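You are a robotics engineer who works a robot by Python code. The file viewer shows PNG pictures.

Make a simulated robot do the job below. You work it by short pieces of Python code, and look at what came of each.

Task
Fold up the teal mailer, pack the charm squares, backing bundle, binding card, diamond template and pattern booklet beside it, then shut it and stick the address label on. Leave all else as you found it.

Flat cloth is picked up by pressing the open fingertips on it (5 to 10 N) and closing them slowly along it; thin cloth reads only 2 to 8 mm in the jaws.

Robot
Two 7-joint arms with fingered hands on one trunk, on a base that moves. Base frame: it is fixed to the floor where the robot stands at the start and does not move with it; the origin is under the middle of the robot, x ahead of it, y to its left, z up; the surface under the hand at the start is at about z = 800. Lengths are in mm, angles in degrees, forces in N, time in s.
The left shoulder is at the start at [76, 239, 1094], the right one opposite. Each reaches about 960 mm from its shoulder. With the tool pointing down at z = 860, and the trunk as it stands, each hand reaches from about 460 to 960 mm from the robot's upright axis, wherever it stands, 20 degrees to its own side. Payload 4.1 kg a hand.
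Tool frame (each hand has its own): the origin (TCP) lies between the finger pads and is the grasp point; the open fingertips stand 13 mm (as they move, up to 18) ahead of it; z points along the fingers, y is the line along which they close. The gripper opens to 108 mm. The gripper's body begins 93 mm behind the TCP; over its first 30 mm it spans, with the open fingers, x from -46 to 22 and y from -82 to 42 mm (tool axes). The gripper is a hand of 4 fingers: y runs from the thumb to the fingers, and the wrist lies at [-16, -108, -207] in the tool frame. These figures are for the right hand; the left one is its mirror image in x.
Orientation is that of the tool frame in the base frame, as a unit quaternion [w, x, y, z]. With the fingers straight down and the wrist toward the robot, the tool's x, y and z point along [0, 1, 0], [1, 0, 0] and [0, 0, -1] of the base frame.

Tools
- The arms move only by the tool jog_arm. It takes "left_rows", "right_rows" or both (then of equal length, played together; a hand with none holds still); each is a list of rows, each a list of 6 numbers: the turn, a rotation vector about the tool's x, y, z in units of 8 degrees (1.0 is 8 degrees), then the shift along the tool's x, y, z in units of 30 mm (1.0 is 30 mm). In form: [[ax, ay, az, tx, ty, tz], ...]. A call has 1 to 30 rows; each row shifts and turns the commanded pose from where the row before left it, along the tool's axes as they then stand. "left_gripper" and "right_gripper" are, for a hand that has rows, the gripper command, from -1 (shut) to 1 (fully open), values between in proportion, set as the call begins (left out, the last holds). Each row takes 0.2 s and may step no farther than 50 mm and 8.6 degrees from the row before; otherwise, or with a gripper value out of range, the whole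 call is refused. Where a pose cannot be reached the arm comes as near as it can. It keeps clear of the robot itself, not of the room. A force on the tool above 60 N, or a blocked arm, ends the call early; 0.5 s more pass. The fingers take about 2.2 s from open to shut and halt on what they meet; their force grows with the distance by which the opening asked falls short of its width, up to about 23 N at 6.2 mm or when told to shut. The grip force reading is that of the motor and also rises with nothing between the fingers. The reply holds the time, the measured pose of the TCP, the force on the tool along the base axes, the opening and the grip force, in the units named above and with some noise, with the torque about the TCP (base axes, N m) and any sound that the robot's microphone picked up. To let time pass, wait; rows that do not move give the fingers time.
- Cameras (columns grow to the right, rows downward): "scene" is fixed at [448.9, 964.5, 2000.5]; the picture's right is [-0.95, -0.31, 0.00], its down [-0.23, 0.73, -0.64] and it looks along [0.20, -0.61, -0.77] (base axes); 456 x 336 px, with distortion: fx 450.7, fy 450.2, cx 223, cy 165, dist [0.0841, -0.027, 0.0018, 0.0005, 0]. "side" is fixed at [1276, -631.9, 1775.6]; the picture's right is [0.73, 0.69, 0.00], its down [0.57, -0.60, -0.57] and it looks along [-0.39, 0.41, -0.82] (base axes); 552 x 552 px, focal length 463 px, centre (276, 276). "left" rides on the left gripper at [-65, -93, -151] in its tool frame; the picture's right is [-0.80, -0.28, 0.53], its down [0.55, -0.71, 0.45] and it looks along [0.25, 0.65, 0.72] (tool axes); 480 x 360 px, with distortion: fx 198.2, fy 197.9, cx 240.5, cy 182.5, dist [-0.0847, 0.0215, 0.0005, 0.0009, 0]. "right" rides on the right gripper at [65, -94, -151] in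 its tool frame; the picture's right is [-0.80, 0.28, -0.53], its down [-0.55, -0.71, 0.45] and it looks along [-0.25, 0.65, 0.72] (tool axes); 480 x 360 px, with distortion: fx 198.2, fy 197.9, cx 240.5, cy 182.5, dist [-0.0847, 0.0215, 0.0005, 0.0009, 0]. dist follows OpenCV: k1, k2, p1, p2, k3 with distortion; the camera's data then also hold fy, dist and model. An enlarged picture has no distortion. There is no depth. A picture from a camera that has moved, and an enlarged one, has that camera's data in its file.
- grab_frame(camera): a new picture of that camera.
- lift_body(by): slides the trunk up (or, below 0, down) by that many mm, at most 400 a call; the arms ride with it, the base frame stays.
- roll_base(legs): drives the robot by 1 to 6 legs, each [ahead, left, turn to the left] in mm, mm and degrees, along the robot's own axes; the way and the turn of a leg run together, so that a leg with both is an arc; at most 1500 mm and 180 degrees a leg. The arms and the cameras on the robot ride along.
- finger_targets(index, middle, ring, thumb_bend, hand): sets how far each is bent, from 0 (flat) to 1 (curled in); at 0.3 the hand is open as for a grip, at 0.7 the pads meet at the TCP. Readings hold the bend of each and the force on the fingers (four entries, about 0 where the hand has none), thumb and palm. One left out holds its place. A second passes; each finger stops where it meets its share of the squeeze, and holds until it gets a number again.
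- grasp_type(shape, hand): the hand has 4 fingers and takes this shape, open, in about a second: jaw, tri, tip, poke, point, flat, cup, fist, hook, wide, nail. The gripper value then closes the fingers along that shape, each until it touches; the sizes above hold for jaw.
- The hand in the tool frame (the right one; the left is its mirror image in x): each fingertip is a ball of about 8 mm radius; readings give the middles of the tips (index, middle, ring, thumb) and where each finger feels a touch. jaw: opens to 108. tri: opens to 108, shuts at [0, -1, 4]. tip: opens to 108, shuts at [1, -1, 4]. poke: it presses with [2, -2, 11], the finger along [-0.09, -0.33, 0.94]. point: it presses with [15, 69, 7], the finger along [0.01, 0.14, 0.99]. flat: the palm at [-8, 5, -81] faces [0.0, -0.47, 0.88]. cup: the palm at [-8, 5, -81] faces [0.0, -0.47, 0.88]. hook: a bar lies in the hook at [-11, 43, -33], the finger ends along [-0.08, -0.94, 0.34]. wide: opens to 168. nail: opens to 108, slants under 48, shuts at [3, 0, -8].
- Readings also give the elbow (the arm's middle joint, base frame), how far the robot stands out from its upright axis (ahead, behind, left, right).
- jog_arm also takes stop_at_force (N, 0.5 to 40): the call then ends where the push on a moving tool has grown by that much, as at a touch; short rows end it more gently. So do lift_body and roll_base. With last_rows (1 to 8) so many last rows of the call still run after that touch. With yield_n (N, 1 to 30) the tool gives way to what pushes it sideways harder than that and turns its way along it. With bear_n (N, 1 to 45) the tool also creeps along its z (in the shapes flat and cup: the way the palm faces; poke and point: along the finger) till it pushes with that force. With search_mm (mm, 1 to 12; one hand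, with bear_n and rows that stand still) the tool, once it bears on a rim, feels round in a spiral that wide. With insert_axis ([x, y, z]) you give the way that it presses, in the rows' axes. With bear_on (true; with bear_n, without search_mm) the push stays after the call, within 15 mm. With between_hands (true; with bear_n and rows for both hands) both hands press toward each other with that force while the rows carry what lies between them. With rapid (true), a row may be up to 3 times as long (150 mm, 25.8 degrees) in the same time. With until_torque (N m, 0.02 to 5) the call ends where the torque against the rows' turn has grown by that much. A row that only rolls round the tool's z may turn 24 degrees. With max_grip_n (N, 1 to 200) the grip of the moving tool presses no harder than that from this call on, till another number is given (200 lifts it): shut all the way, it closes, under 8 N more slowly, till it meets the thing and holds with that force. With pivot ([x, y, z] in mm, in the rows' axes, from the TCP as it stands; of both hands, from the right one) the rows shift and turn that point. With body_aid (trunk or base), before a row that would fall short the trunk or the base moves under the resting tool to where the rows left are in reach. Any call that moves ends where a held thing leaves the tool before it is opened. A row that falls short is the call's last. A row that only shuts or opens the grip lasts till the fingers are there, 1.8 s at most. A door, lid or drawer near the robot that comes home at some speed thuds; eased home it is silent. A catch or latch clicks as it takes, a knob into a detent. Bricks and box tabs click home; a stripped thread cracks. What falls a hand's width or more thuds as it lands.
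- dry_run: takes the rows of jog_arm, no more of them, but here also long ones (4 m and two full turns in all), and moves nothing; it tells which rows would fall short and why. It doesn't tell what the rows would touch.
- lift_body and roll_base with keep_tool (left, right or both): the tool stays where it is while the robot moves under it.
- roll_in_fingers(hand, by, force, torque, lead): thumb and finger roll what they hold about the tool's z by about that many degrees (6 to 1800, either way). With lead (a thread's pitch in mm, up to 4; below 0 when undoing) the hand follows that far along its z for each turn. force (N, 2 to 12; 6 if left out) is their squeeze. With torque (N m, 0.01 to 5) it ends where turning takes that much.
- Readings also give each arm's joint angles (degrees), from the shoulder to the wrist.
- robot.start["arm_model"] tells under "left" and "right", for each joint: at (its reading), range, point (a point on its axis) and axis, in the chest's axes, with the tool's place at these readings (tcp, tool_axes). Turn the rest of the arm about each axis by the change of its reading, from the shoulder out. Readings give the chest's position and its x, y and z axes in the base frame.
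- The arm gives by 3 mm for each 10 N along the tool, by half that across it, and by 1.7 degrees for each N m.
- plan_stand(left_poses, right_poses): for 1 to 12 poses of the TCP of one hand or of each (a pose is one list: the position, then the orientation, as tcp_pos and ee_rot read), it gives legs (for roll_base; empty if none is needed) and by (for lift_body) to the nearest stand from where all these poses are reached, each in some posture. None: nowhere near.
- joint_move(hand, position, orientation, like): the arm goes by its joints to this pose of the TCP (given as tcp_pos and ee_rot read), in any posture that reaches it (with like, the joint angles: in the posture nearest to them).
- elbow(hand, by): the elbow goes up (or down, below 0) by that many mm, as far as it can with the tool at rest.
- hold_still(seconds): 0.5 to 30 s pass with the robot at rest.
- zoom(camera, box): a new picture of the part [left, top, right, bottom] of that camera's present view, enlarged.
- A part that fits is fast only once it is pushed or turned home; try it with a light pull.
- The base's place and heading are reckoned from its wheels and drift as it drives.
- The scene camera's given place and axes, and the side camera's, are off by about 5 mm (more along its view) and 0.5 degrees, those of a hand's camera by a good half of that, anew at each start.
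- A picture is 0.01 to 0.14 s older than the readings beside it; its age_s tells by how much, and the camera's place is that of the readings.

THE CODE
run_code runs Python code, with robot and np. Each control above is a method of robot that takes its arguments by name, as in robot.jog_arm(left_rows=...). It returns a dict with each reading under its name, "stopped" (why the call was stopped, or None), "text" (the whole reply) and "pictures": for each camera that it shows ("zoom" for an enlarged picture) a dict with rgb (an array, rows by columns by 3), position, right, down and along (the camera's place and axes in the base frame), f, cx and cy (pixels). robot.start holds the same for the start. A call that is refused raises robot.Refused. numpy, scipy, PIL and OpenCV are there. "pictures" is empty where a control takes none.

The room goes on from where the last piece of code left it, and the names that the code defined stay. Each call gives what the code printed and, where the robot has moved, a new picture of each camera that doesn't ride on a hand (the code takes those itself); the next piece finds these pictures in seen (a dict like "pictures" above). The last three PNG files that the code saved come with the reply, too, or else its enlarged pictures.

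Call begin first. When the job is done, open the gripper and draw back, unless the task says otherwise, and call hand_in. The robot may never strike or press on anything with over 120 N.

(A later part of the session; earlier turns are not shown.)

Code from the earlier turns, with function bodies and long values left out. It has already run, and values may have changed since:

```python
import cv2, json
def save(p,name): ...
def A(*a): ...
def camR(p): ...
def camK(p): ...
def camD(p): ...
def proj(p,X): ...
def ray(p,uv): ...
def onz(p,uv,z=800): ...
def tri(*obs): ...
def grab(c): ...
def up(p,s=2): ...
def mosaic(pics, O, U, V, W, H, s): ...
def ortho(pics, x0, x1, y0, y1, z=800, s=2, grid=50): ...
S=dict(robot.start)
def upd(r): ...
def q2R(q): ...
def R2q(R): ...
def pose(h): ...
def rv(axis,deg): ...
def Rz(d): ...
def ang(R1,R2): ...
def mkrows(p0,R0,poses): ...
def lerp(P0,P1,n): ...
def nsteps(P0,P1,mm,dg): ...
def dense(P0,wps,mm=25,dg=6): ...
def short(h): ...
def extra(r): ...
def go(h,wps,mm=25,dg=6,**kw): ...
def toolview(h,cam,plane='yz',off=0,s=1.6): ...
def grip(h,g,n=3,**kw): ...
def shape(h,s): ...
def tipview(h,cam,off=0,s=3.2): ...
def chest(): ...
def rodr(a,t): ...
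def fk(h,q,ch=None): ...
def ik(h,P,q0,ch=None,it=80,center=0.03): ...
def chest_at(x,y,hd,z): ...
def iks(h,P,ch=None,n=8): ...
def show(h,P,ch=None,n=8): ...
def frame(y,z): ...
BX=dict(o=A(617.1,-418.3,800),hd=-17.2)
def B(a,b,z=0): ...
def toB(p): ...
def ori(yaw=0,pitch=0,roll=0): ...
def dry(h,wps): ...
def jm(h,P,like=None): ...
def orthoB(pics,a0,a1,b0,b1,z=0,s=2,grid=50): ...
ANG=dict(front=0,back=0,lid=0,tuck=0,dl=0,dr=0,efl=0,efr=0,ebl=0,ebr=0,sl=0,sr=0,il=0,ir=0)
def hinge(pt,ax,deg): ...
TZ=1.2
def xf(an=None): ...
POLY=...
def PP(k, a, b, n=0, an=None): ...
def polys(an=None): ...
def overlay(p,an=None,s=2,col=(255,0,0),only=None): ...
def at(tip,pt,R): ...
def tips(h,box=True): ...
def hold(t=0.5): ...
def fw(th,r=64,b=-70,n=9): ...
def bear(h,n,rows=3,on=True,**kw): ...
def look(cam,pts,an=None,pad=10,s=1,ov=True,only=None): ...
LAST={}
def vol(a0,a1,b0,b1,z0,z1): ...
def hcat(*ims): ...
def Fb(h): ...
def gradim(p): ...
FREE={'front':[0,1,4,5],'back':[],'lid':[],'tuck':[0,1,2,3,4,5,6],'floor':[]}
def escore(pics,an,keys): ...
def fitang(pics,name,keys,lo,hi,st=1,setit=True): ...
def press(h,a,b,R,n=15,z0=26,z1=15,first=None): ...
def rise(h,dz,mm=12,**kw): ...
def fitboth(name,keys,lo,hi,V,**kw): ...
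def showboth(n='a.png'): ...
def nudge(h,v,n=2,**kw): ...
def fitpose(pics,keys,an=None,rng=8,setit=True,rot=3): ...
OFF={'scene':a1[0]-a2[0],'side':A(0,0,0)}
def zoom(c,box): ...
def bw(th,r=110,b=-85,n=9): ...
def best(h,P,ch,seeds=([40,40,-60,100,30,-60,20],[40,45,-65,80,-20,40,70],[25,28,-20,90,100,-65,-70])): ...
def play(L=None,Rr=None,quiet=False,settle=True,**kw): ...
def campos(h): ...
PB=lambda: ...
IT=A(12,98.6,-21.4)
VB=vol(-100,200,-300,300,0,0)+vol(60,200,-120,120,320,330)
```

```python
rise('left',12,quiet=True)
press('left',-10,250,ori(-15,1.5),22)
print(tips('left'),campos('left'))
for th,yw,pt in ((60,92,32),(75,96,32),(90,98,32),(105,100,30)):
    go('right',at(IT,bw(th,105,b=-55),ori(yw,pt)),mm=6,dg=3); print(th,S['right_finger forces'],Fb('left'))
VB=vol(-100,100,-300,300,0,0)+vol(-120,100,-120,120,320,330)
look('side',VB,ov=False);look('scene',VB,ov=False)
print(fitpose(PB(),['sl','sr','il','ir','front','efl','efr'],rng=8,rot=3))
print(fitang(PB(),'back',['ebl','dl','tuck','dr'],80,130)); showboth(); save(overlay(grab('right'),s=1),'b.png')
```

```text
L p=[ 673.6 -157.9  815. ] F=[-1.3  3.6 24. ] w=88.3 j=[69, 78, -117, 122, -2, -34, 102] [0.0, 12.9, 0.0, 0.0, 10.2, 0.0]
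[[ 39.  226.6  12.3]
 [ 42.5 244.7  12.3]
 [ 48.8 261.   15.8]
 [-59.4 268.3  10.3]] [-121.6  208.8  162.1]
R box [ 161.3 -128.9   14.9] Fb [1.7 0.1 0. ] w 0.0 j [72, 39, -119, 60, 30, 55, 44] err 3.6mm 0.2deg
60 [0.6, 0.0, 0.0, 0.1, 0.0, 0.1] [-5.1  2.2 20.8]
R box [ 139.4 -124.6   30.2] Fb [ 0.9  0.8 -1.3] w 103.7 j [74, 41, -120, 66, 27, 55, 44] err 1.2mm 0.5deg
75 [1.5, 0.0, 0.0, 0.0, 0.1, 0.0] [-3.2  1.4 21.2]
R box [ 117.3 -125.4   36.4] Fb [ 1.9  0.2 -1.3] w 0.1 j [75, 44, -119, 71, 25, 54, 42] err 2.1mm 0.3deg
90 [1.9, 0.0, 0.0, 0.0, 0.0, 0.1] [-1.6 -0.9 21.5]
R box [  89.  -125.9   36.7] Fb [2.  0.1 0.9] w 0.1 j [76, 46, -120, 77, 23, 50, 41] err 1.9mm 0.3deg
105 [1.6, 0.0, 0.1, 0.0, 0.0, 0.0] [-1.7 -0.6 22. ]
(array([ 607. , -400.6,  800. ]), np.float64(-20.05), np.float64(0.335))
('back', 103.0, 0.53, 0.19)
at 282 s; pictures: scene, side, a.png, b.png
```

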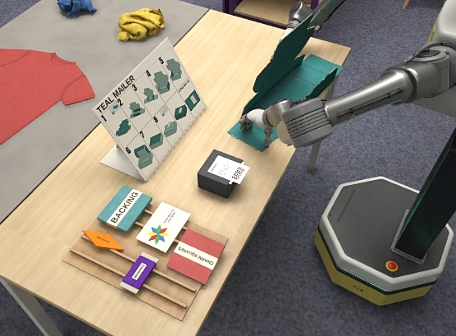

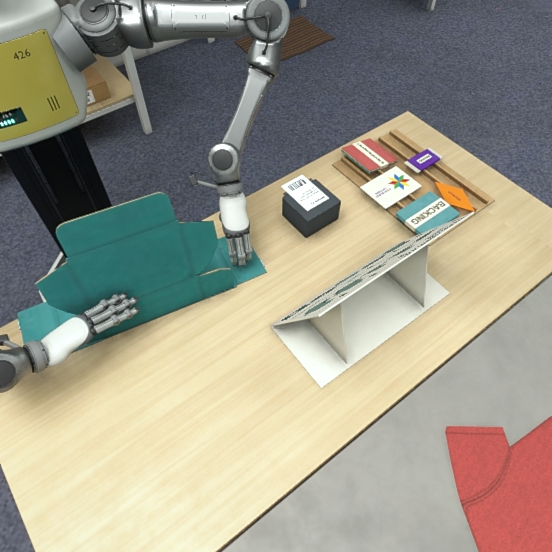

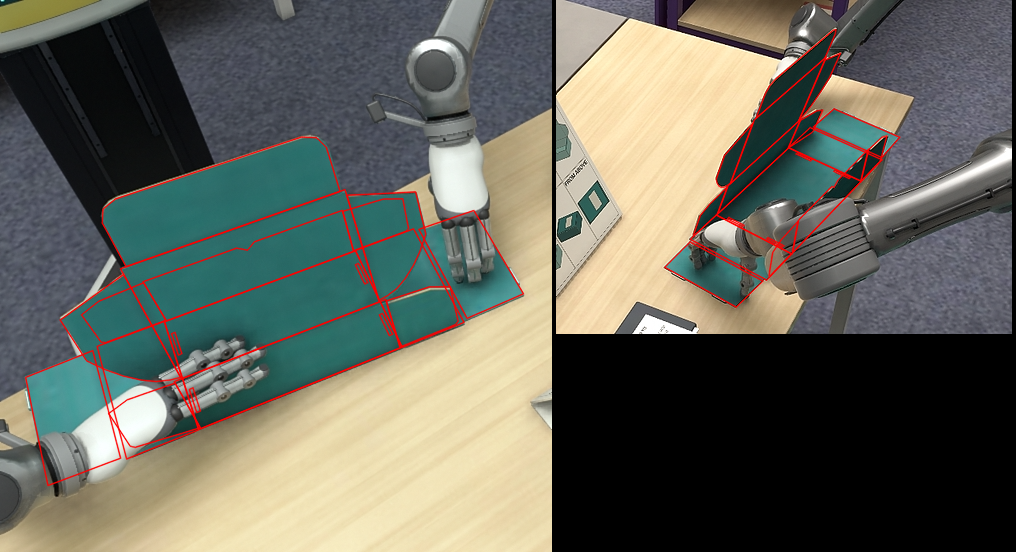

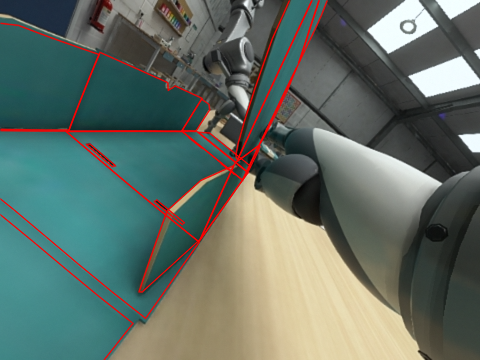

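```python
for th,yw,pt in ((103,110,30),(114,112,28),(124,114,26)):
    go('right',at(IT,bw(th,122,b=-45),ori(yw,pt)),mm=6,dg=3); print(th,S['right_finger forces'],Fb('left'),S['left_finger forces'])
VB=vol(-100,100,-300,300,0,0)+vol(-170,0,-120,120,220,260)
look('side',VB,ov=False);look('scene',VB,ov=False)
print(fitpose(PB(),['sl','sr','il','ir','front','efl','efr'],rng=8,rot=3))
print(fitang(PB(),'back',['ebl','dl','tuck','dr'],100,150)); showboth(); save(overlay(grab('right'),s=1),'b.png')
```

```text
R box [ 103.4 -111.9   53.7] Fb [ 1.2 -0.5  0.6] w 103.8 j [78, 43, -122, 72, 20, 58, 44] err 1.2mm 0.6deg
103 [1.1, 0.0, 0.0, 0.0, 0.0, 0.0] [-1.8 -0.2 20.6] [9.9, 3.3, 0.1, 0.0, 8.1, 0.0]
R box [  81.7 -110.6   52.1] Fb [ 1.6 -0.1  2.1] w 0.0 j [80, 44, -123, 77, 18, 55, 44] err 2.3mm 0.2deg
114 [1.7, 0.1, 0.2, 0.1, 0.0, 0.0] [-1.8 -0.8 20.7] [9.8, 3.3, 0.1, 0.0, 8.1, 0.0]
R box [  65.6 -112.8   43.2] Fb [ 1.3 -1.5  1.3] w 0.0 j [81, 44, -125, 80, 17, 53, 42] err 2.0mm 0.3deg
124 [0.2, 0.1, 0.1, 0.0, 1.7, 0.0] [-1.9 -0.9 20.5] [9.8, 3.5, 0.0, 0.0, 8.2, 0.0]
(array([ 608.2, -401.3,  800. ]), np.float64(-20.55), np.float64(0.352))
('back', 126.0, 0.53, 0.23)
at 287 s; pictures: scene, side, a.png, b.png
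```

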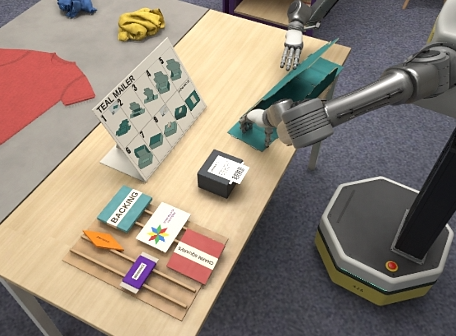

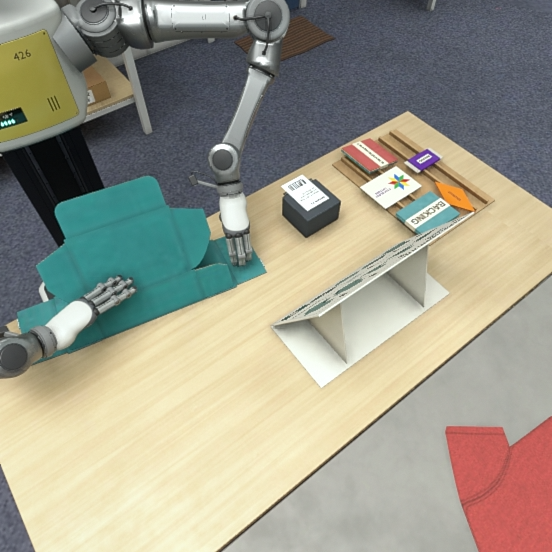

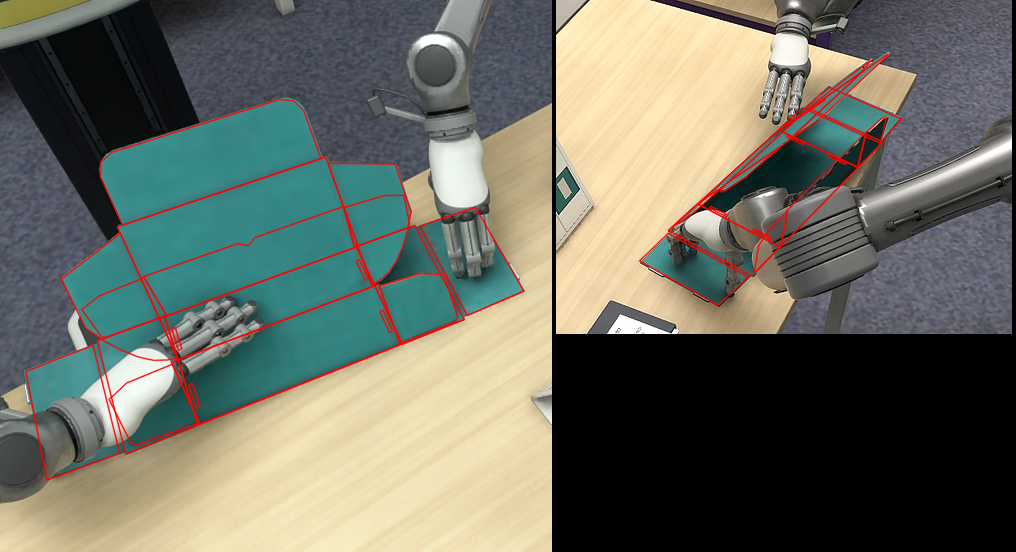

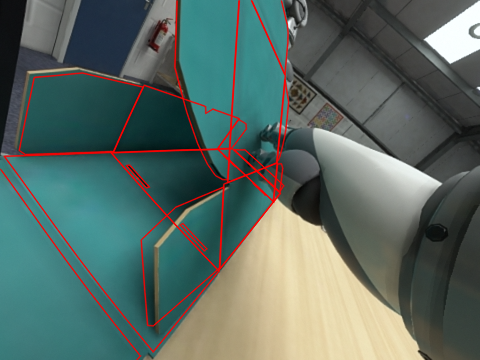

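```python
go('right',at(IT,bw(128,122,b=-45),ori(114,26)),mm=4,dg=3)
go('right',[at(IT,bw(th,122,b=-45),ori(yw,28)) for th,yw in((115,112),(100,108),(85,102),(72,98))],mm=8,dg=3); print(S['right_finger forces'])
VB=vol(-100,100,-300,300,0,0)+vol(50,150,-120,120,320,330)
look('side',VB,ov=False);look('scene',VB,ov=False)
print(fitpose(PB(),['sl','sr','il','ir','front','efl','efr'],rng=6,rot=2))
print(fitang(PB(),'back',['ebl'],70,110)); print(fitang(PB(),'lid',['dl','tuck','dr'],-15,20)); print(fitang(PB(),'ebr',['ebr'],-15,40)); showboth(); save(overlay(grab('right'),s=1),'b.png')
```

```text
R box [  61.2 -113.    41. ] Fb [ 1.5 -1.4  0.7] w 0.0 j [81, 45, -125, 82, 18, 51, 42] err 1.8mm 0.2deg
R box [ 152.4 -120.    47.7] Fb [-0.1 -0.3 -0.4] w 0.0 j [77, 45, -120, 71, 25, 49, 46] err 1.7mm 0.4deg
[0.0, 0.1, 0.1, 0.1, 0.1, 0.1]
(array([ 606.6, -401.4,  800. ]), np.float64(-20.36), np.float64(0.351))
('back', 90.0, 0.57, 0.34)
('lid', 6.0, 0.53, 0.22)
('ebr', 7.0, 0.47, 0.32)
at 292 s; pictures: scene, side, a.png, b.png
```

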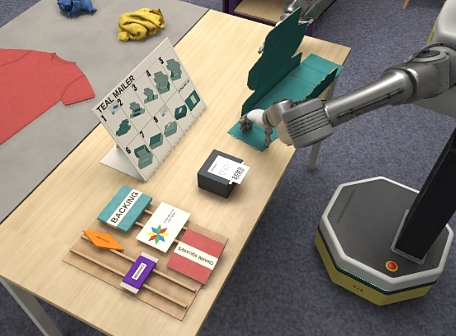

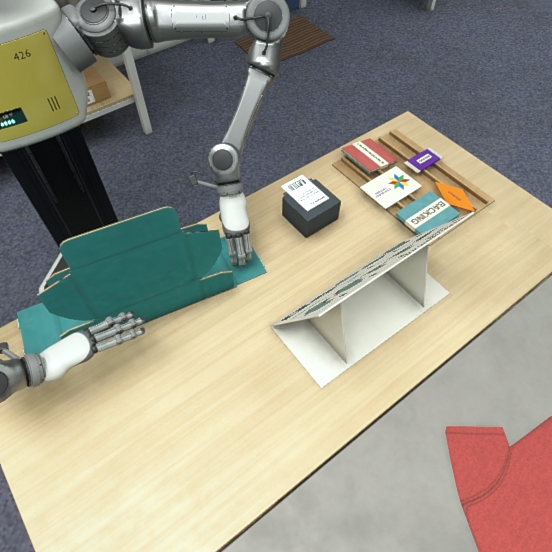

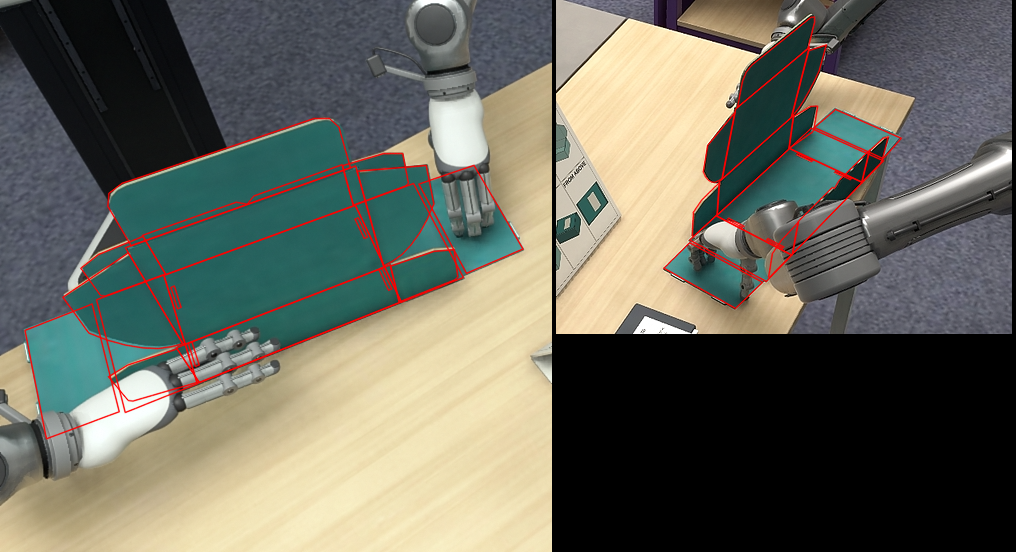

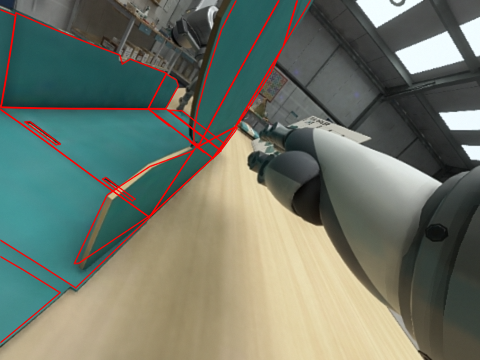

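```python
go('right',[at(IT,B(150,-260,140),ori(85,25)),at(IT,B(40,-280,150),ori(70,10))],quiet=True)
shape('right','point'); print(S['right_fingertips'])
MCP=[A(12,35,-85),A(-11,42,-90),A(-34,36,-88)]
def chain(m,t,L=(51,28,17)):
    d=np.hypot(t[1]-m[1],t[2]-m[2]); qs=np.radians(np.linspace(0,115,116))
    v=L[0]+L[1]*np.exp(1j*qs)+L[2]*np.exp(1j*qs*1.7); i=np.abs(np.abs(v)-d).argmin(); q=qs[i]
    a0=np.angle((t[1]-m[1])+1j*(t[2]-m[2]))-np.angle(v[i]); p1=L[0]*np.exp(1j*a0); p2=p1+L[1]*np.exp(1j*(a0+q))
    f=lambda c,k:A(m[0]+(t[0]-m[0])*k,m[1]+c.real,m[2]+c.imag)
    return [m,f(p1,.55),f(p2,.8),A(t)]
def spheres(h,sh,tp):
    tp=np.array(tp,float).copy()
    if h=='left': tp[:,0]*=-1
    out=[]
    def cap(n,a,b,r0,r1=None):
        k=max(2,int(np.linalg.norm(A(a)-A(b))/8)+1)
        for u in np.linspace(0,1,k): out.append((n,A(a)+(A(b)-A(a))*u,r0+((r1 or r0)-r0)*u))
    for i,n in enumerate(('idx','mid','ring')):
        c=chain(MCP[i]+A(0,0,0),tp[i]) ; cap(n+'1',c[0],c[1],11,9.5); cap(n+'2',c[1],c[2],9); cap(n+'3',c[2],c[3],8)
        cap('palm',MCP[i],A(MCP[i][0]*.6-4,-45,-125),12,22)
    t=tp[3]
    if sh in('flat','hook','cup'): m,ip=A(16,8,-64),A(15,36,-39)
    elif sh=='point': m,ip=A(12,-16,-50),A(12,15,-30)
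    elif sh in('poke','fist'): m,ip=A(5,-47,-53),A(6,-20,-26)
    elif sh=='nail': m,ip=A(2,-42,-51),A(0,t[1]-23,-16)
    else: m=A(2,min(-45,-45+(t[1]+60)*.5),-52); ip=A(t[0],t[1]*.55-23+min(0,(t[1]+60)*.3),t[2]-19)
    cap('th1',A(8,-28,-100),m,16,12); cap('th2',m,ip,10,9); cap('th3',ip,t,8)
    cap('flange',A(-16,-62,-147),A(-16,-108,-207),40,55); cap('cam',A(65,-94,-151),A(70,-105,-165),20); cap('stalk',A(65,-100,-160),A(15,-95,-175),8)
    N=[o[0] for o in out]; X=np.array([o[1] for o in out]); 
    if h=='left': X[:,0]*=-1
    return N,X,np.array([o[2] for o in out])
def pdist(P,X):
    P=np.array(P,float); Q=X[:,:2]; d=np.full(len(X),1e9); ins=np.zeros(len(X),bool)
    for i in range(len(P)):
        a,b=P[i],P[(i+1)%len(P)]; t=np.clip((Q-a)@(b-a)/((b-a)@(b-a)),0,1); d=np.minimum(d,np.linalg.norm(Q-a-t[:,None]*(b-a),axis=1))
        c=((a[1]>Q[:,1])!=(b[1]>Q[:,1]))&(Q[:,0]<(b[0]-a[0])*(Q[:,1]-a[1])/(b[1]-a[1]+1e-12)+a[0]); ins^=c
    d[ins]=0; return np.hypot(d,X[:,2]-TZ)-1.2
def hsph(h,P=None,sh=None,tp=None):
    P=P or pose(h); N,X,r=spheres(h,sh or S[h+'_shape'],S[h+'_fingertips'] if tp is None else tp)
    return N,toB(X@P[1].T+P[0]),r
def clear(h,P=None,an=None,sh=None,tp=None,lim=12,other=None):
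    N,X,r=hsph(h,P,sh,tp); T=xf(an); out=[]
    for k,poly in POLY.items():
        Xi=(X-T[k][:3,3])@T[k][:3,:3]; d=pdist(poly,Xi)-r; i=d.argmin()
        if d[i]<lim: out.append('%s:%s %.0f'%(k,N[i],d[i]))
    d=X[:,2]-r; i=d.argmin()
    if d[i]<lim: out.append('table:%s %.0f'%(N[i],d[i]))
    if other is not None:
        N2,X2,r2=other; D=np.linalg.norm(X[:,None]-X2[None],axis=2)-r[:,None]-r2[None]; i,j=np.unravel_index(D.argmin(),D.shape)
        if D[i,j]<25: out.append('HAND %s-%s %.0f'%(N[i],N2[j],D[i,j]))
    return out
def drawhand(im,p,h,s=1):
    N,X,r=hsph(h); W=BX['o']+X@Rz(BX['hd']).T; uv=proj(p,W); dep=(W-p['position'])@A(p['along'])
    for (u,v),rr,dd in zip(uv,r,dep): cv2.circle(im,(int(u*s),int(v*s)),int(rr*p['f']/dd*s),(255,255,0),1)
    return im
im=look('side',[pose('right')[0]+A(x,y,z) for x in(-80,80) for y in(-150,80) for z in(-20,220)],ov=False).copy(); im2=look('side',[pose('left')[0]+A(x,y,z) for x in(-100,80) for y in(-100,80) for z in(-20,260)],ov=False).copy()
save(drawhand(im2,LAST['side'],'left'),'a.png')
PT=A(S['right_fingertips'][0])
def ear(k,ph,r=58,z=40,n=9.5):
    f=-1 if k[1]=='f' else 1; g=1 if k[2]=='l' else -1; t=np.radians(ph)
    return B(f*(84.5-r*np.sin(t)+n*np.cos(t)),g*(125+r*np.cos(t)+n*np.sin(t)),z)
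PL=(B(-15,38,14),ori(-90,1.5)); OL=hsph('left',PL); print(clear('left',PL))
EB=[(0,95,20),(25,90,20),(50,80,20),(75,68,20),(100,58,20),(120,52,20),(138,48,20)]
for ph,yw,pt in EB: print(ph,clear('right',at(PT,ear('ebr',ph),ori(yw,pt)),dict(ebr=ph),other=OL))
EF=[(0,30,20),(25,45,20),(50,60,20),(75,75,20),(100,85,20),(120,95,20),(138,100,20)]
for ph,yw,pt in EF: print(ph,clear('right',at(PT,ear('efr',ph),ori(yw,pt)),dict(efr=ph,ebr=95),other=OL))
```

```text
[[14.5, 72.5, -1.8], [-11.1, -6.6, -58.7], [-27.0, -11.2, -64.0], [10.6, 36.3, -29.7]]
['floor:th3 0', 'table:th3 3']
0 ['ebr:idx2 0']
25 ['ebr:idx3 0']
50 ['ebr:idx3 0']
75 ['ebr:idx3 0']
100 ['ebr:idx3 0']
120 ['ebr:idx3 0']
138 ['ebr:idx3 0']
0 ['efr:idx3 -0']
25 ['efr:idx3 -0']
50 ['efr:idx3 -0']
75 ['efr:idx3 0']
100 ['efr:idx3 0']
120 ['efr:idx3 1']
138 ['efr:idx3 1', 'ebr:mid1 11']
at 297 s; pictures: scene, side, a.png
```

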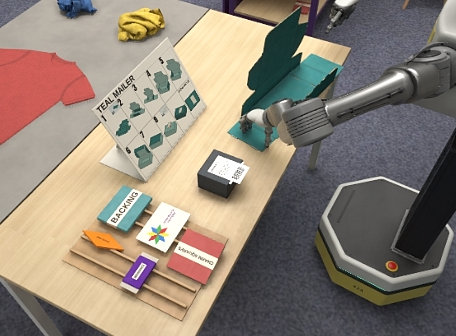

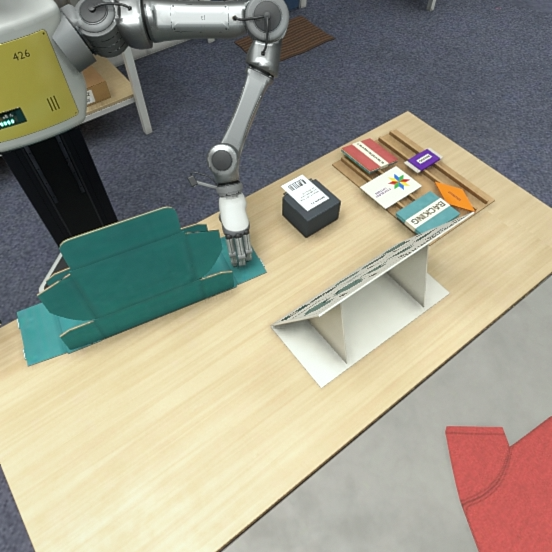

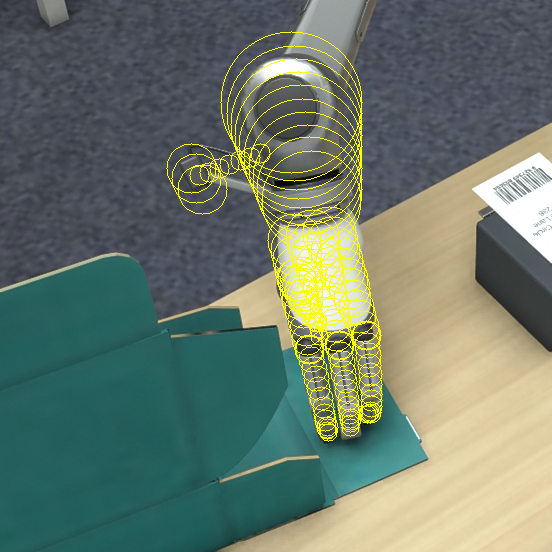

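```python
def chk(h,wps,an=None,lim=10,start=None,**kw):
    if isinstance(wps,tuple): wps=[wps]
    worst={}; o='left' if h=='right' else 'right'; kw.setdefault('other',hsph(o))
    for P in dense(start or pose(h),wps,15,8):
        for s in clear(h,P,an,lim=lim,**kw):
            k,v=s.rsplit(' ',1); worst[k]=min(worst.get(k,99),float(v))
    return worst
def sgo(h,wps,an=None,ok=(),lim=4,**kw):
    w=chk(h,wps,an); bad={k:v for k,v in w.items() if v<lim and not any(k.startswith(o) for o in ok)}
    if bad: raise RuntimeError('clearance '+str(w))
    return go(h,wps,**kw)
rise('left',20,quiet=True); grip('left',0.85,1)
sgo('left',[(B(-10,250,110),ori(-20)),(B(-15,200,110),ori(-85)),(B(-15,38,60),ori(-90,1))])
press('left',-15,38,ori(-90,1),20)
w=[at(PT,B(110,-270,90),ori(90,20)),at(PT,B(108,-235,45),ori(95,20)),at(PT,B(105,-183,40),ori(95,20))]
sgo('right',w,mm=18)
for seg in (EB[:3],EB[3:5],EB[5:]):
    go('right',[at(PT,ear('ebr',ph),ori(yw,pt)) for ph,yw,pt in seg],mm=6,dg=4); print(S['right_finger forces'],tips('right')[0])
save(overlay(grab('right'),dict(ebr=138)),'a.png'); save(overlay(grab('left'),dict(ebr=138)),'b.png')
```

```text
!! stopped in row 2 (left hand): the held thing left the tool; the commanded pose is now the measured one []
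L box [-16.2  34.2  58.4] Fb [ 0.7 -0.6 -0.3] w 96.1 j [93, 52, -128, 106, -13, 18, 79] err 4.3mm 0.3deg
L p=[ 606.  -361.7  813.4] F=[-1.4  2.2 21.3] w=96.8 j=[86, 50, -126, 101, -13, 18, 75] [0.0, 13.2, 0.0, 0.0, 8.8, 0.1]
R box [ 125.5 -249.5   14. ] Fb [-0.8 -0.8 -0.8] w 103.9 j [72, 58, -119, 77, 13, 47, 48] err 0.8mm 0.2deg
R box [  51.1 -238.3   12.1] Fb [ 0.7 -0.1 -0.2] w 103.7 j [60, 70, -104, 106, 19, 17, 40] err 2.7mm 0.2deg
[0.9, 0.1, 0.0, 0.0, 0.1, 0.1] [  46.4 -173.1   36.8]
R box [  -0.  -190.9   14.3] Fb [-0.1 -0.7  0.1] w 0.0 j [26, 64, -67, 124, 8, -23, 46] err 3.0mm 0.1deg
[0.7, 0.0, 0.0, 0.0, 0.0, 0.0] [  20.5 -128.7   37.6]
R box [   3.9 -147.7   12.9] Fb [-0.4 -0.8  1.4] w 103.8 j [22, 52, -63, 126, 0, -39, 51] err 0.8mm 0.4deg
[1.1, 0.0, 0.1, 0.0, 0.0, 0.1] [ 35.8 -90.2  36.5]
at 324 s; pictures: scene, side, a.png, b.png
```

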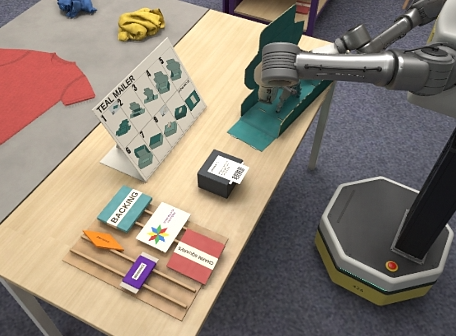

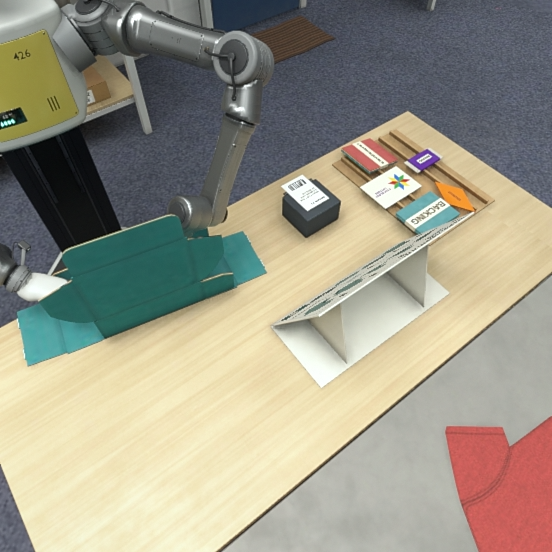

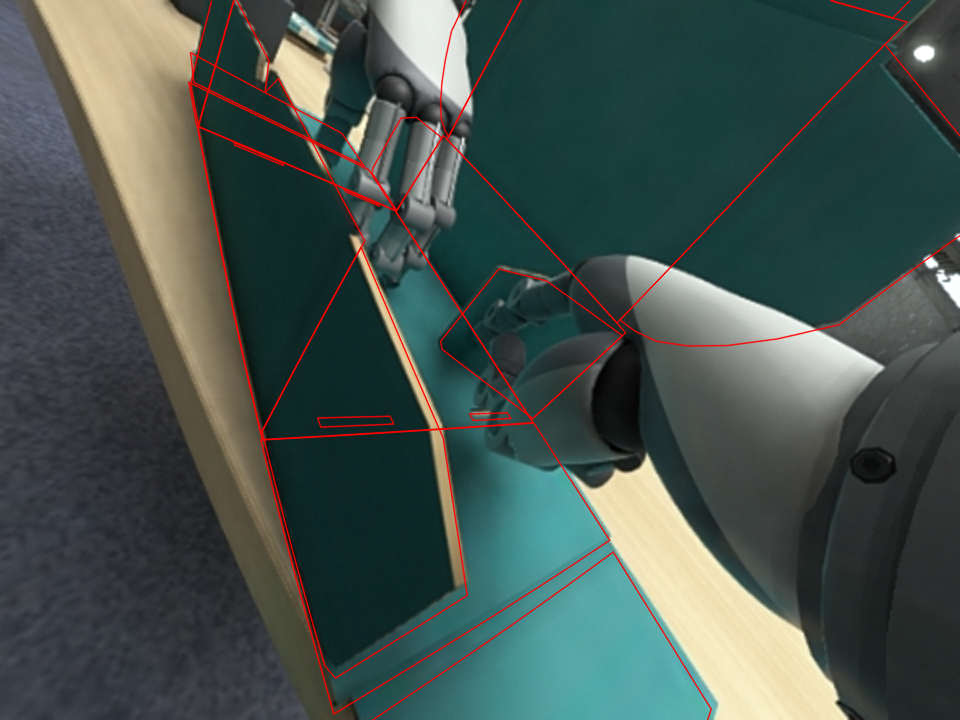

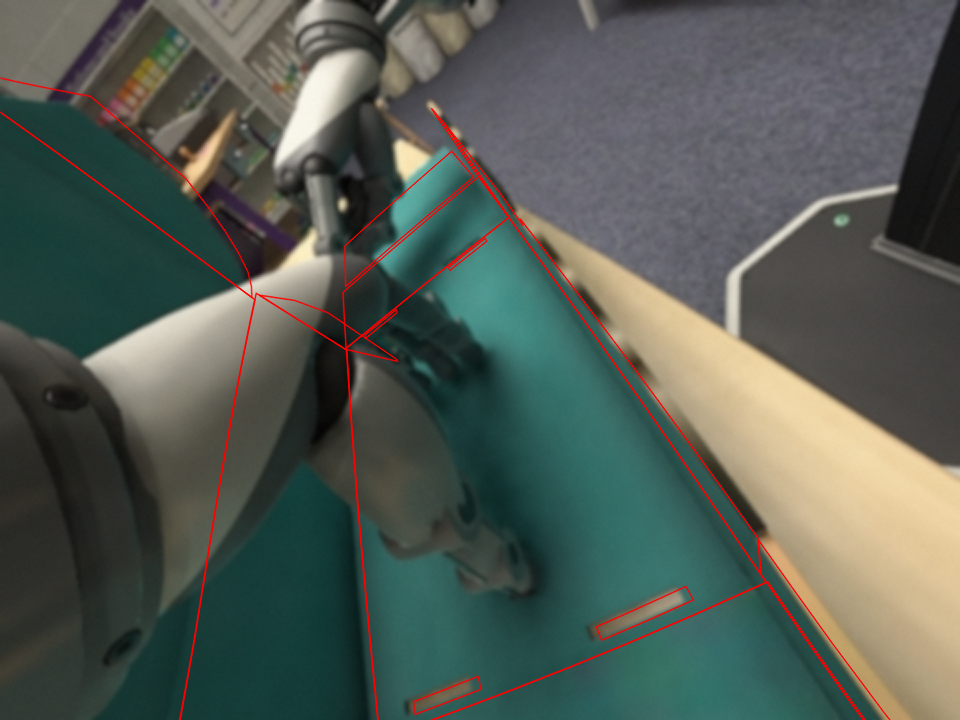

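```python
go('right',[at(PT,ear('ebr',120),ori(52,20)),at(PT,ear('ebr',95),ori(56,20)),at(PT,B(10,-175,55),ori(60,15)),at(PT,B(-10,-200,120),ori(60,5))],mm=10,dg=4)
def snap(c,V,pad=15): look(c,V,ov=False,pad=pad); return LAST[c]
pr=snap('right',vol(-90,90,-210,-60,0,85)); ps=snap('scene',vol(-90,90,-210,210,0,85))
print(fitang([pr],'ebr',['ebr'],60,140)); save(overlay(pr),'a.png')
```

```text
R box [ -32.9 -268.3  113.1] Fb [-0.3  0.1  0.4] w 103.8 j [49, 86, -79, 143, 38, -31, 38] err 1.9mm 0.6deg
('ebr', 91.0, 0.4, 0.15)
at 329 s; pictures: scene, side, a.png
```

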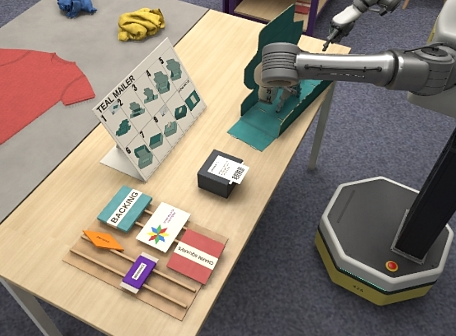

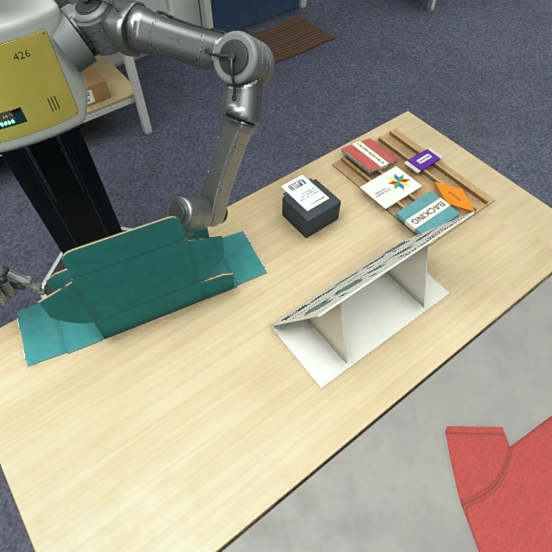

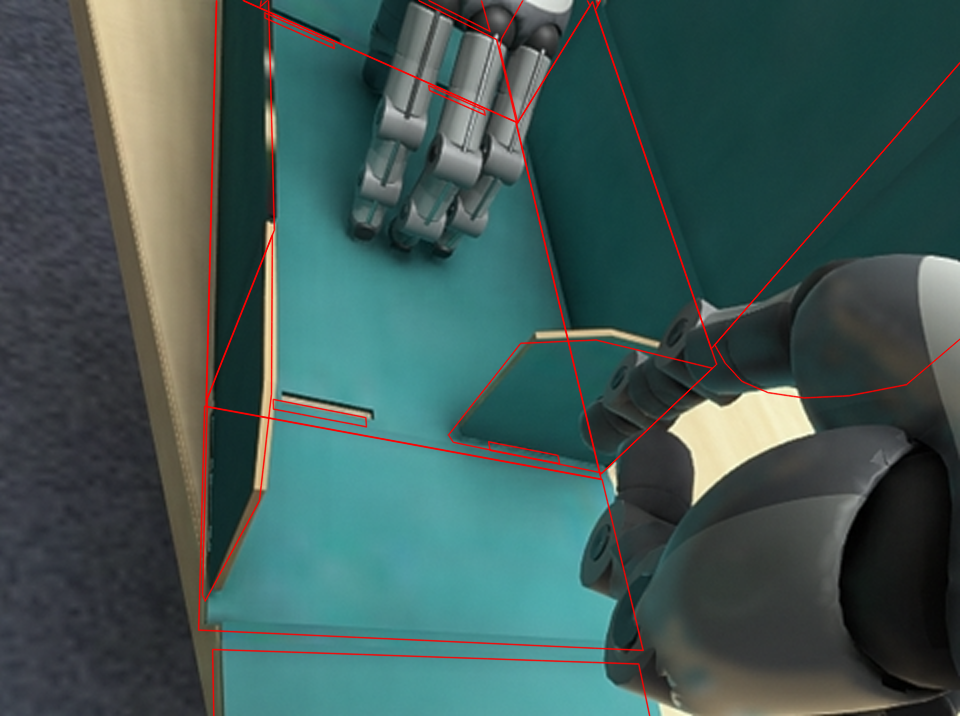

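```python
for k in list(polys()): 
    if k.startswith('slot'): FREE[k]=[0,1,2,3]
SL=[k for k in FREE if k.startswith('slot')]
pf=grab('right'); pl=grab('left')
print(fitpose([pr,pf],['front','efr','sr','ir']+SL*2,rng=5,rot=1,setit=False), fitpose([pl],['front','efl','sl']+SL*2,rng=5,rot=1,setit=False),BX)
go('right',[at(PT,B(10,-175,55),ori(60,15)),at(PT,ear('ebr',90),ori(56,20))],mm=15,quiet=True)
go('right',[at(PT,ear('ebr',ph),ori(yw,20)) for ph,yw in((120,52),(138,48),(148,44))],mm=6,dg=4)
go('right',[at(PT,ear('ebr',120),ori(52,20)),at(PT,ear('ebr',95),ori(56,20)),at(PT,B(10,-175,55),ori(60,15)),at(PT,B(-10,-200,120),ori(60,5))],mm=10,dg=4,quiet=True)
pr=snap('right',vol(-90,90,-210,-60,0,85)); print(fitang([pr],'ebr',['ebr'],60,140)); save(overlay(pr),'a.png')
EF=[(0,50,15),(25,55,15),(50,62,18),(75,75,20),(100,88,20),(120,100,20),(138,108,20),(148,112,20)]
w=[at(PT,B(-60,-215,130),ori(55,8)),at(PT,B(-112,-190,120),ori(50,12)),at(PT,B(-110,-183,40),ori(50,15))]
print(chk('right',w)); print(dry('right',w+[at(PT,ear('efr',ph),ori(yw,pt)) for ph,yw,pt in EF]))
for ph,yw,pt in EF: print(ph,clear('right',at(PT,ear('efr',ph),ori(yw,pt)),dict(efr=ph),other=hsph('left')))
```

```text
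(array([ 609.1, -398.6,  800. ]), np.float64(-20.21), np.float64(0.401)) (array([ 603.4, -401.5,  800. ]), np.float64(-20.45), np.float64(0.3)) {'o': array([ 606.6, -401.4,  800. ]), 'hd': np.float64(-20.361209899128916)}
R box [   9.4 -138.4   13.6] Fb [-0.7 -0.1  1. ] w 103.8 j [20, 48, -61, 125, -2, -45, 53] err 2.2mm 0.2deg
('ebr', 101.0, 0.37, 0.15)
{}
right hand would fall short: row 2, 7, 8, 9, 10, 11 (row 2: joint 3, 4 at its end (1 is at the shoulder); short by 30.0 mm and 3.0 degrees; another posture of the arm reaches the last pose; with body_aid the robot looks for a place from which the rows are in reach)
right fingertips at the last pose, as now bent (base frame): [[537.0, -466.0, 835.0], [565.0, -556.0, 868.0], [581.0, -560.0, 873.0], [542.0, -507.0, 851.0]]
0 ['efr:idx2 2']
25 ['efr:idx2 4']
50 ['efr:idx3 5']
75 ['efr:idx3 5']
100 ['efr:idx3 5']
120 ['efr:idx3 5']
138 ['efr:idx3 4', 'ebr:ring1 10']
148 ['efr:idx3 4', 'ebr:ring1 -1']
at 341 s; pictures: scene, side, a.png
```

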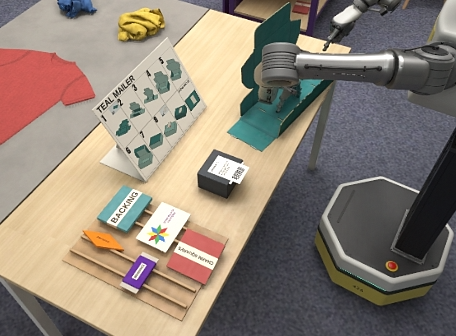

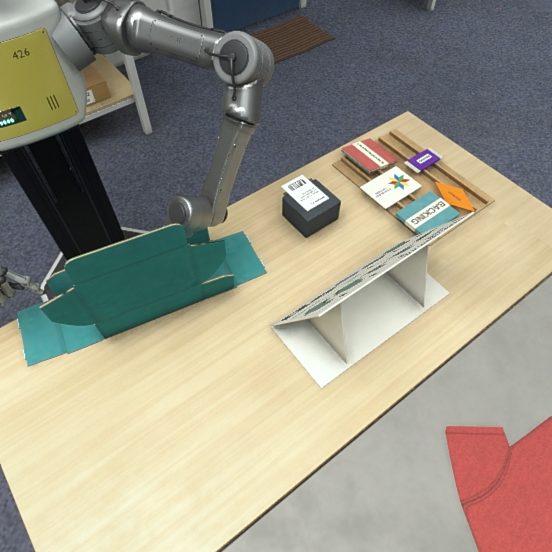

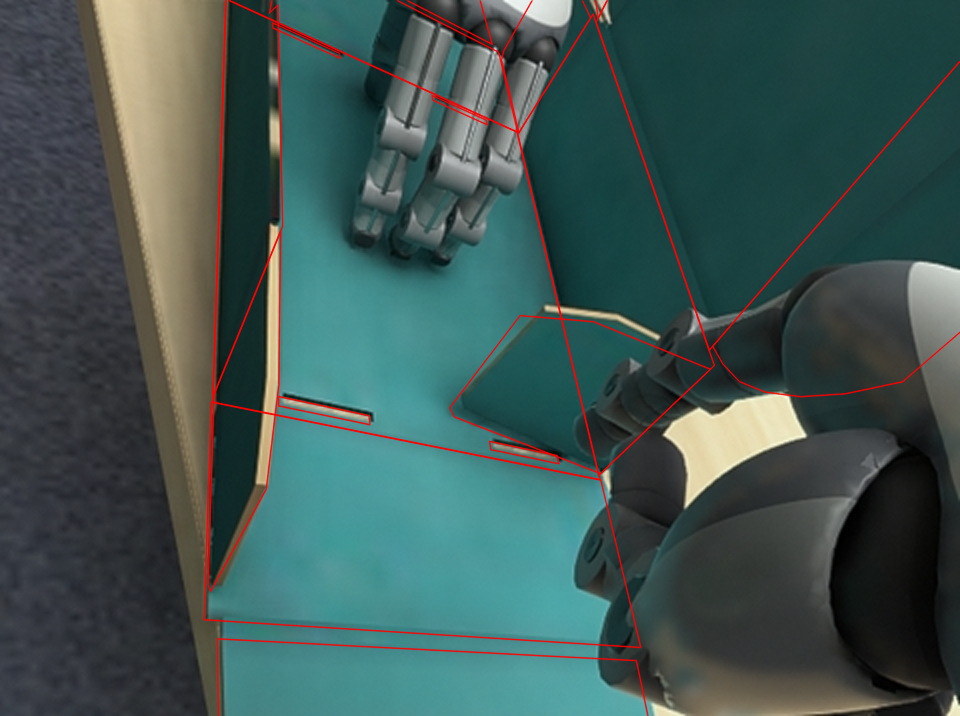

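```python
ANG['ebr']=99; ANG['back']=85
grip('left',0.95,1); rise('left',15,quiet=True); go('left',[(B(-20,50,120),ori(-90)),(B(-20,170,170),ori(-70))],quiet=True)
def stand(a,b,dh=0,z=None):
    x,y,hd=S['robot x, y, heading']; t=B(a,b); d=(t-A(x,y,0))@Rz(hd); turn=BX['hd']+dh-hd
    legs=[[float(d[0]),float(d[1]),0]]
    if abs(turn)>1: legs.append([0,0,float(turn)])
    r=upd(robot.roll_base(legs=legs)); 
    if r['stopped']: print(r['stopped'])
    if z: upd(robot.lift_body(by=float(z-S['chest position'][2])))
    hold(.5); print(S['robot x, y, heading'],toB(S['chest position']))
upd(robot.lift_body(by=50))
stand(-575,0,0)
print(toB(pose('left')[0]),toB(pose('right')[0]))
go('right',at(PT,B(-10,-200,150),ori(60,5)))
pr=grab('right');pl=grab('left')
def fitall(pics,keys,**kw): 
    r=fitpose(pics,keys,**kw); print(r); return r
KS=['front','efr','efl','sr','ir','sl','il']+SL*2
for P in ([pr],[pl]): fitall(P,KS,setit=False,rng=8,rot=2)
fitall([pr,pl],KS,rng=8,rot=2)
save(hcat(overlay(pl,s=1),overlay(pr,s=1)),'a.png')
```

```text
[65.8, -201.0, -20.3] [-573.2    0.8  460.9]
[-49.4 218.6 221.3] [-118.3 -216.7  162.3]
R box [ -35.3 -271.8  141.2] Fb [ 0.3 -0.2 -0.6] w 103.8 j [68, 84, -94, 125, 81, -19, -4] err 2.9mm 0.2deg
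(array([ 606. , -402.3,  800. ]), np.float64(-20.05), np.float64(0.511))
(array([ 607.4, -406.3,  800. ]), np.float64(-20.51), np.float64(0.479))
(array([ 606.8, -405.9,  800. ]), np.float64(-20.41), np.float64(0.487))
at 352 s; pictures: scene, side, a.png
```

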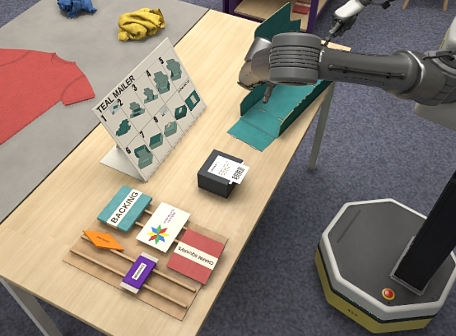

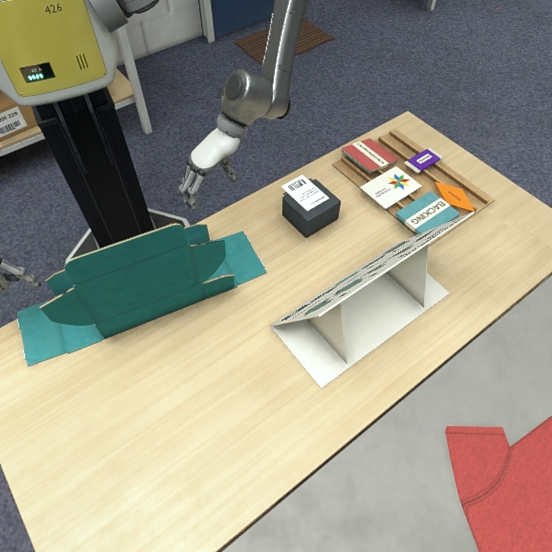

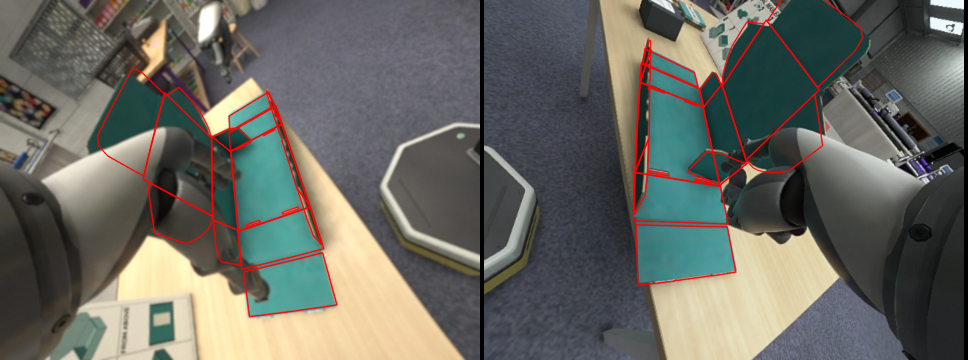

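```python
BX['o']=A(606.6,-404.3,800);BX['hd']=-20.3
OFF['side']=OFF['side']+A(0,-3,0); OFF['scene']=OFF['scene']+A(0,-3,0)
def unpress(h,dz=20,g=1.0):
    grip(h,g,1); p,R=pose(h); 
    for k in range(2):
        r=go(h,(p+A(0,0,dz),R),mm=10,quiet=True)
        if not r['stopped']: break
grip('left',0.85,1)
sgo('left',[(B(-15,150,130),ori(-85)),(B(-15,38,70),ori(-90,1))],quiet=True)
press('left',-15,38,ori(-90,1),18)
EF=[(0,50,15),(25,55,15),(50,62,18),(75,75,20),(100,85,20),(120,95,18),(135,100,15),(144,102,13)]
w=[at(PT,B(-60,-215,130),ori(55,8)),at(PT,B(-112,-190,120),ori(50,12)),at(PT,B(-110,-183,40),ori(50,15))]
d=dry('right',w+[at(PT,ear('efr',ph),ori(yw,pt)) for ph,yw,pt in EF]); print(d)
for ph,yw,pt in EF[-2:]: print(ph,clear('right',at(PT,ear('efr',ph),ori(yw,pt)),dict(efr=ph),other=hsph('left')))
assert d.startswith('every')
sgo('right',w,mm=18)
for seg in (EF[:3],EF[3:5],EF[5:]):
    go('right',[at(PT,ear('efr',ph),ori(yw,pt)) for ph,yw,pt in seg],mm=6,dg=4); print(S['right_finger forces'],tips('right')[0])
go('right',[at(PT,ear('efr',120),ori(95,18)),at(PT,ear('efr',95),ori(85,20)),at(PT,B(-20,-175,55),ori(80,15)),at(PT,B(-10,-200,120),ori(60,5))],mm=10,dg=4,quiet=True)
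pr=snap('right',vol(-90,90,-210,-60,0,85)); print(fitang([pr],'efr',['efr'],60,140)); save(overlay(pr),'a.png')
```

```text
L p=[ 606.1 -363.8  813.1] F=[-0.3  3.1 21.1] w=101.2 j=[79, 39, -119, 85, -20, 18, 89] [2.6, 7.0, 0.0, 0.1, 11.5, 0.0]
every row is in reach
right fingertips at the last pose, as now bent (base frame): [[538.0, -472.0, 836.0], [551.0, -561.0, 879.0], [566.0, -568.0, 885.0], [536.0, -511.0, 857.0]]
135 ['efr:idx3 4']
144 ['efr:idx2 4', 'ebr:ring1 9']
R box [-144.3 -247.2   17.9] Fb [0.2 0.6 0. ] w 103.8 j [8, 74, -59, 124, 11, -13, 37] err 2.4mm 0.2deg
R box [ -64.  -235.1   18.6] Fb [ 0.  -1.2 -0.7] w 103.8 j [39, 73, -87, 111, 25, 5, 30] err 3.5mm 0.3deg
[1.0, 0.0, 0.0, 0.0, 0.0, 0.0] [ -47.  -171.4   39.3]
R box [ -17.  -192.8   11.4] Fb [-0.8 -0.4  1. ] w 103.8 j [65, 60, -115, 88, 17, 34, 39] err 2.1mm 0.5deg
[0.7, 0.0, 0.1, 0.1, 0.0, 0.1] [ -25.4 -128.3   35.4]
R box [ -13.2 -148.3   20.9] Fb [ 0.7 -0.8 -0.1] w 103.8 j [76, 50, -125, 82, 7, 40, 46] err 1.7mm 0.2deg
[1.2, 0.0, 0.1, 0.1, 0.0, 0.0] [-40.8 -86.   36.1]
('efr', 111.0, 0.29, 0.2)
at 381 s; pictures: scene, side, a.png
```

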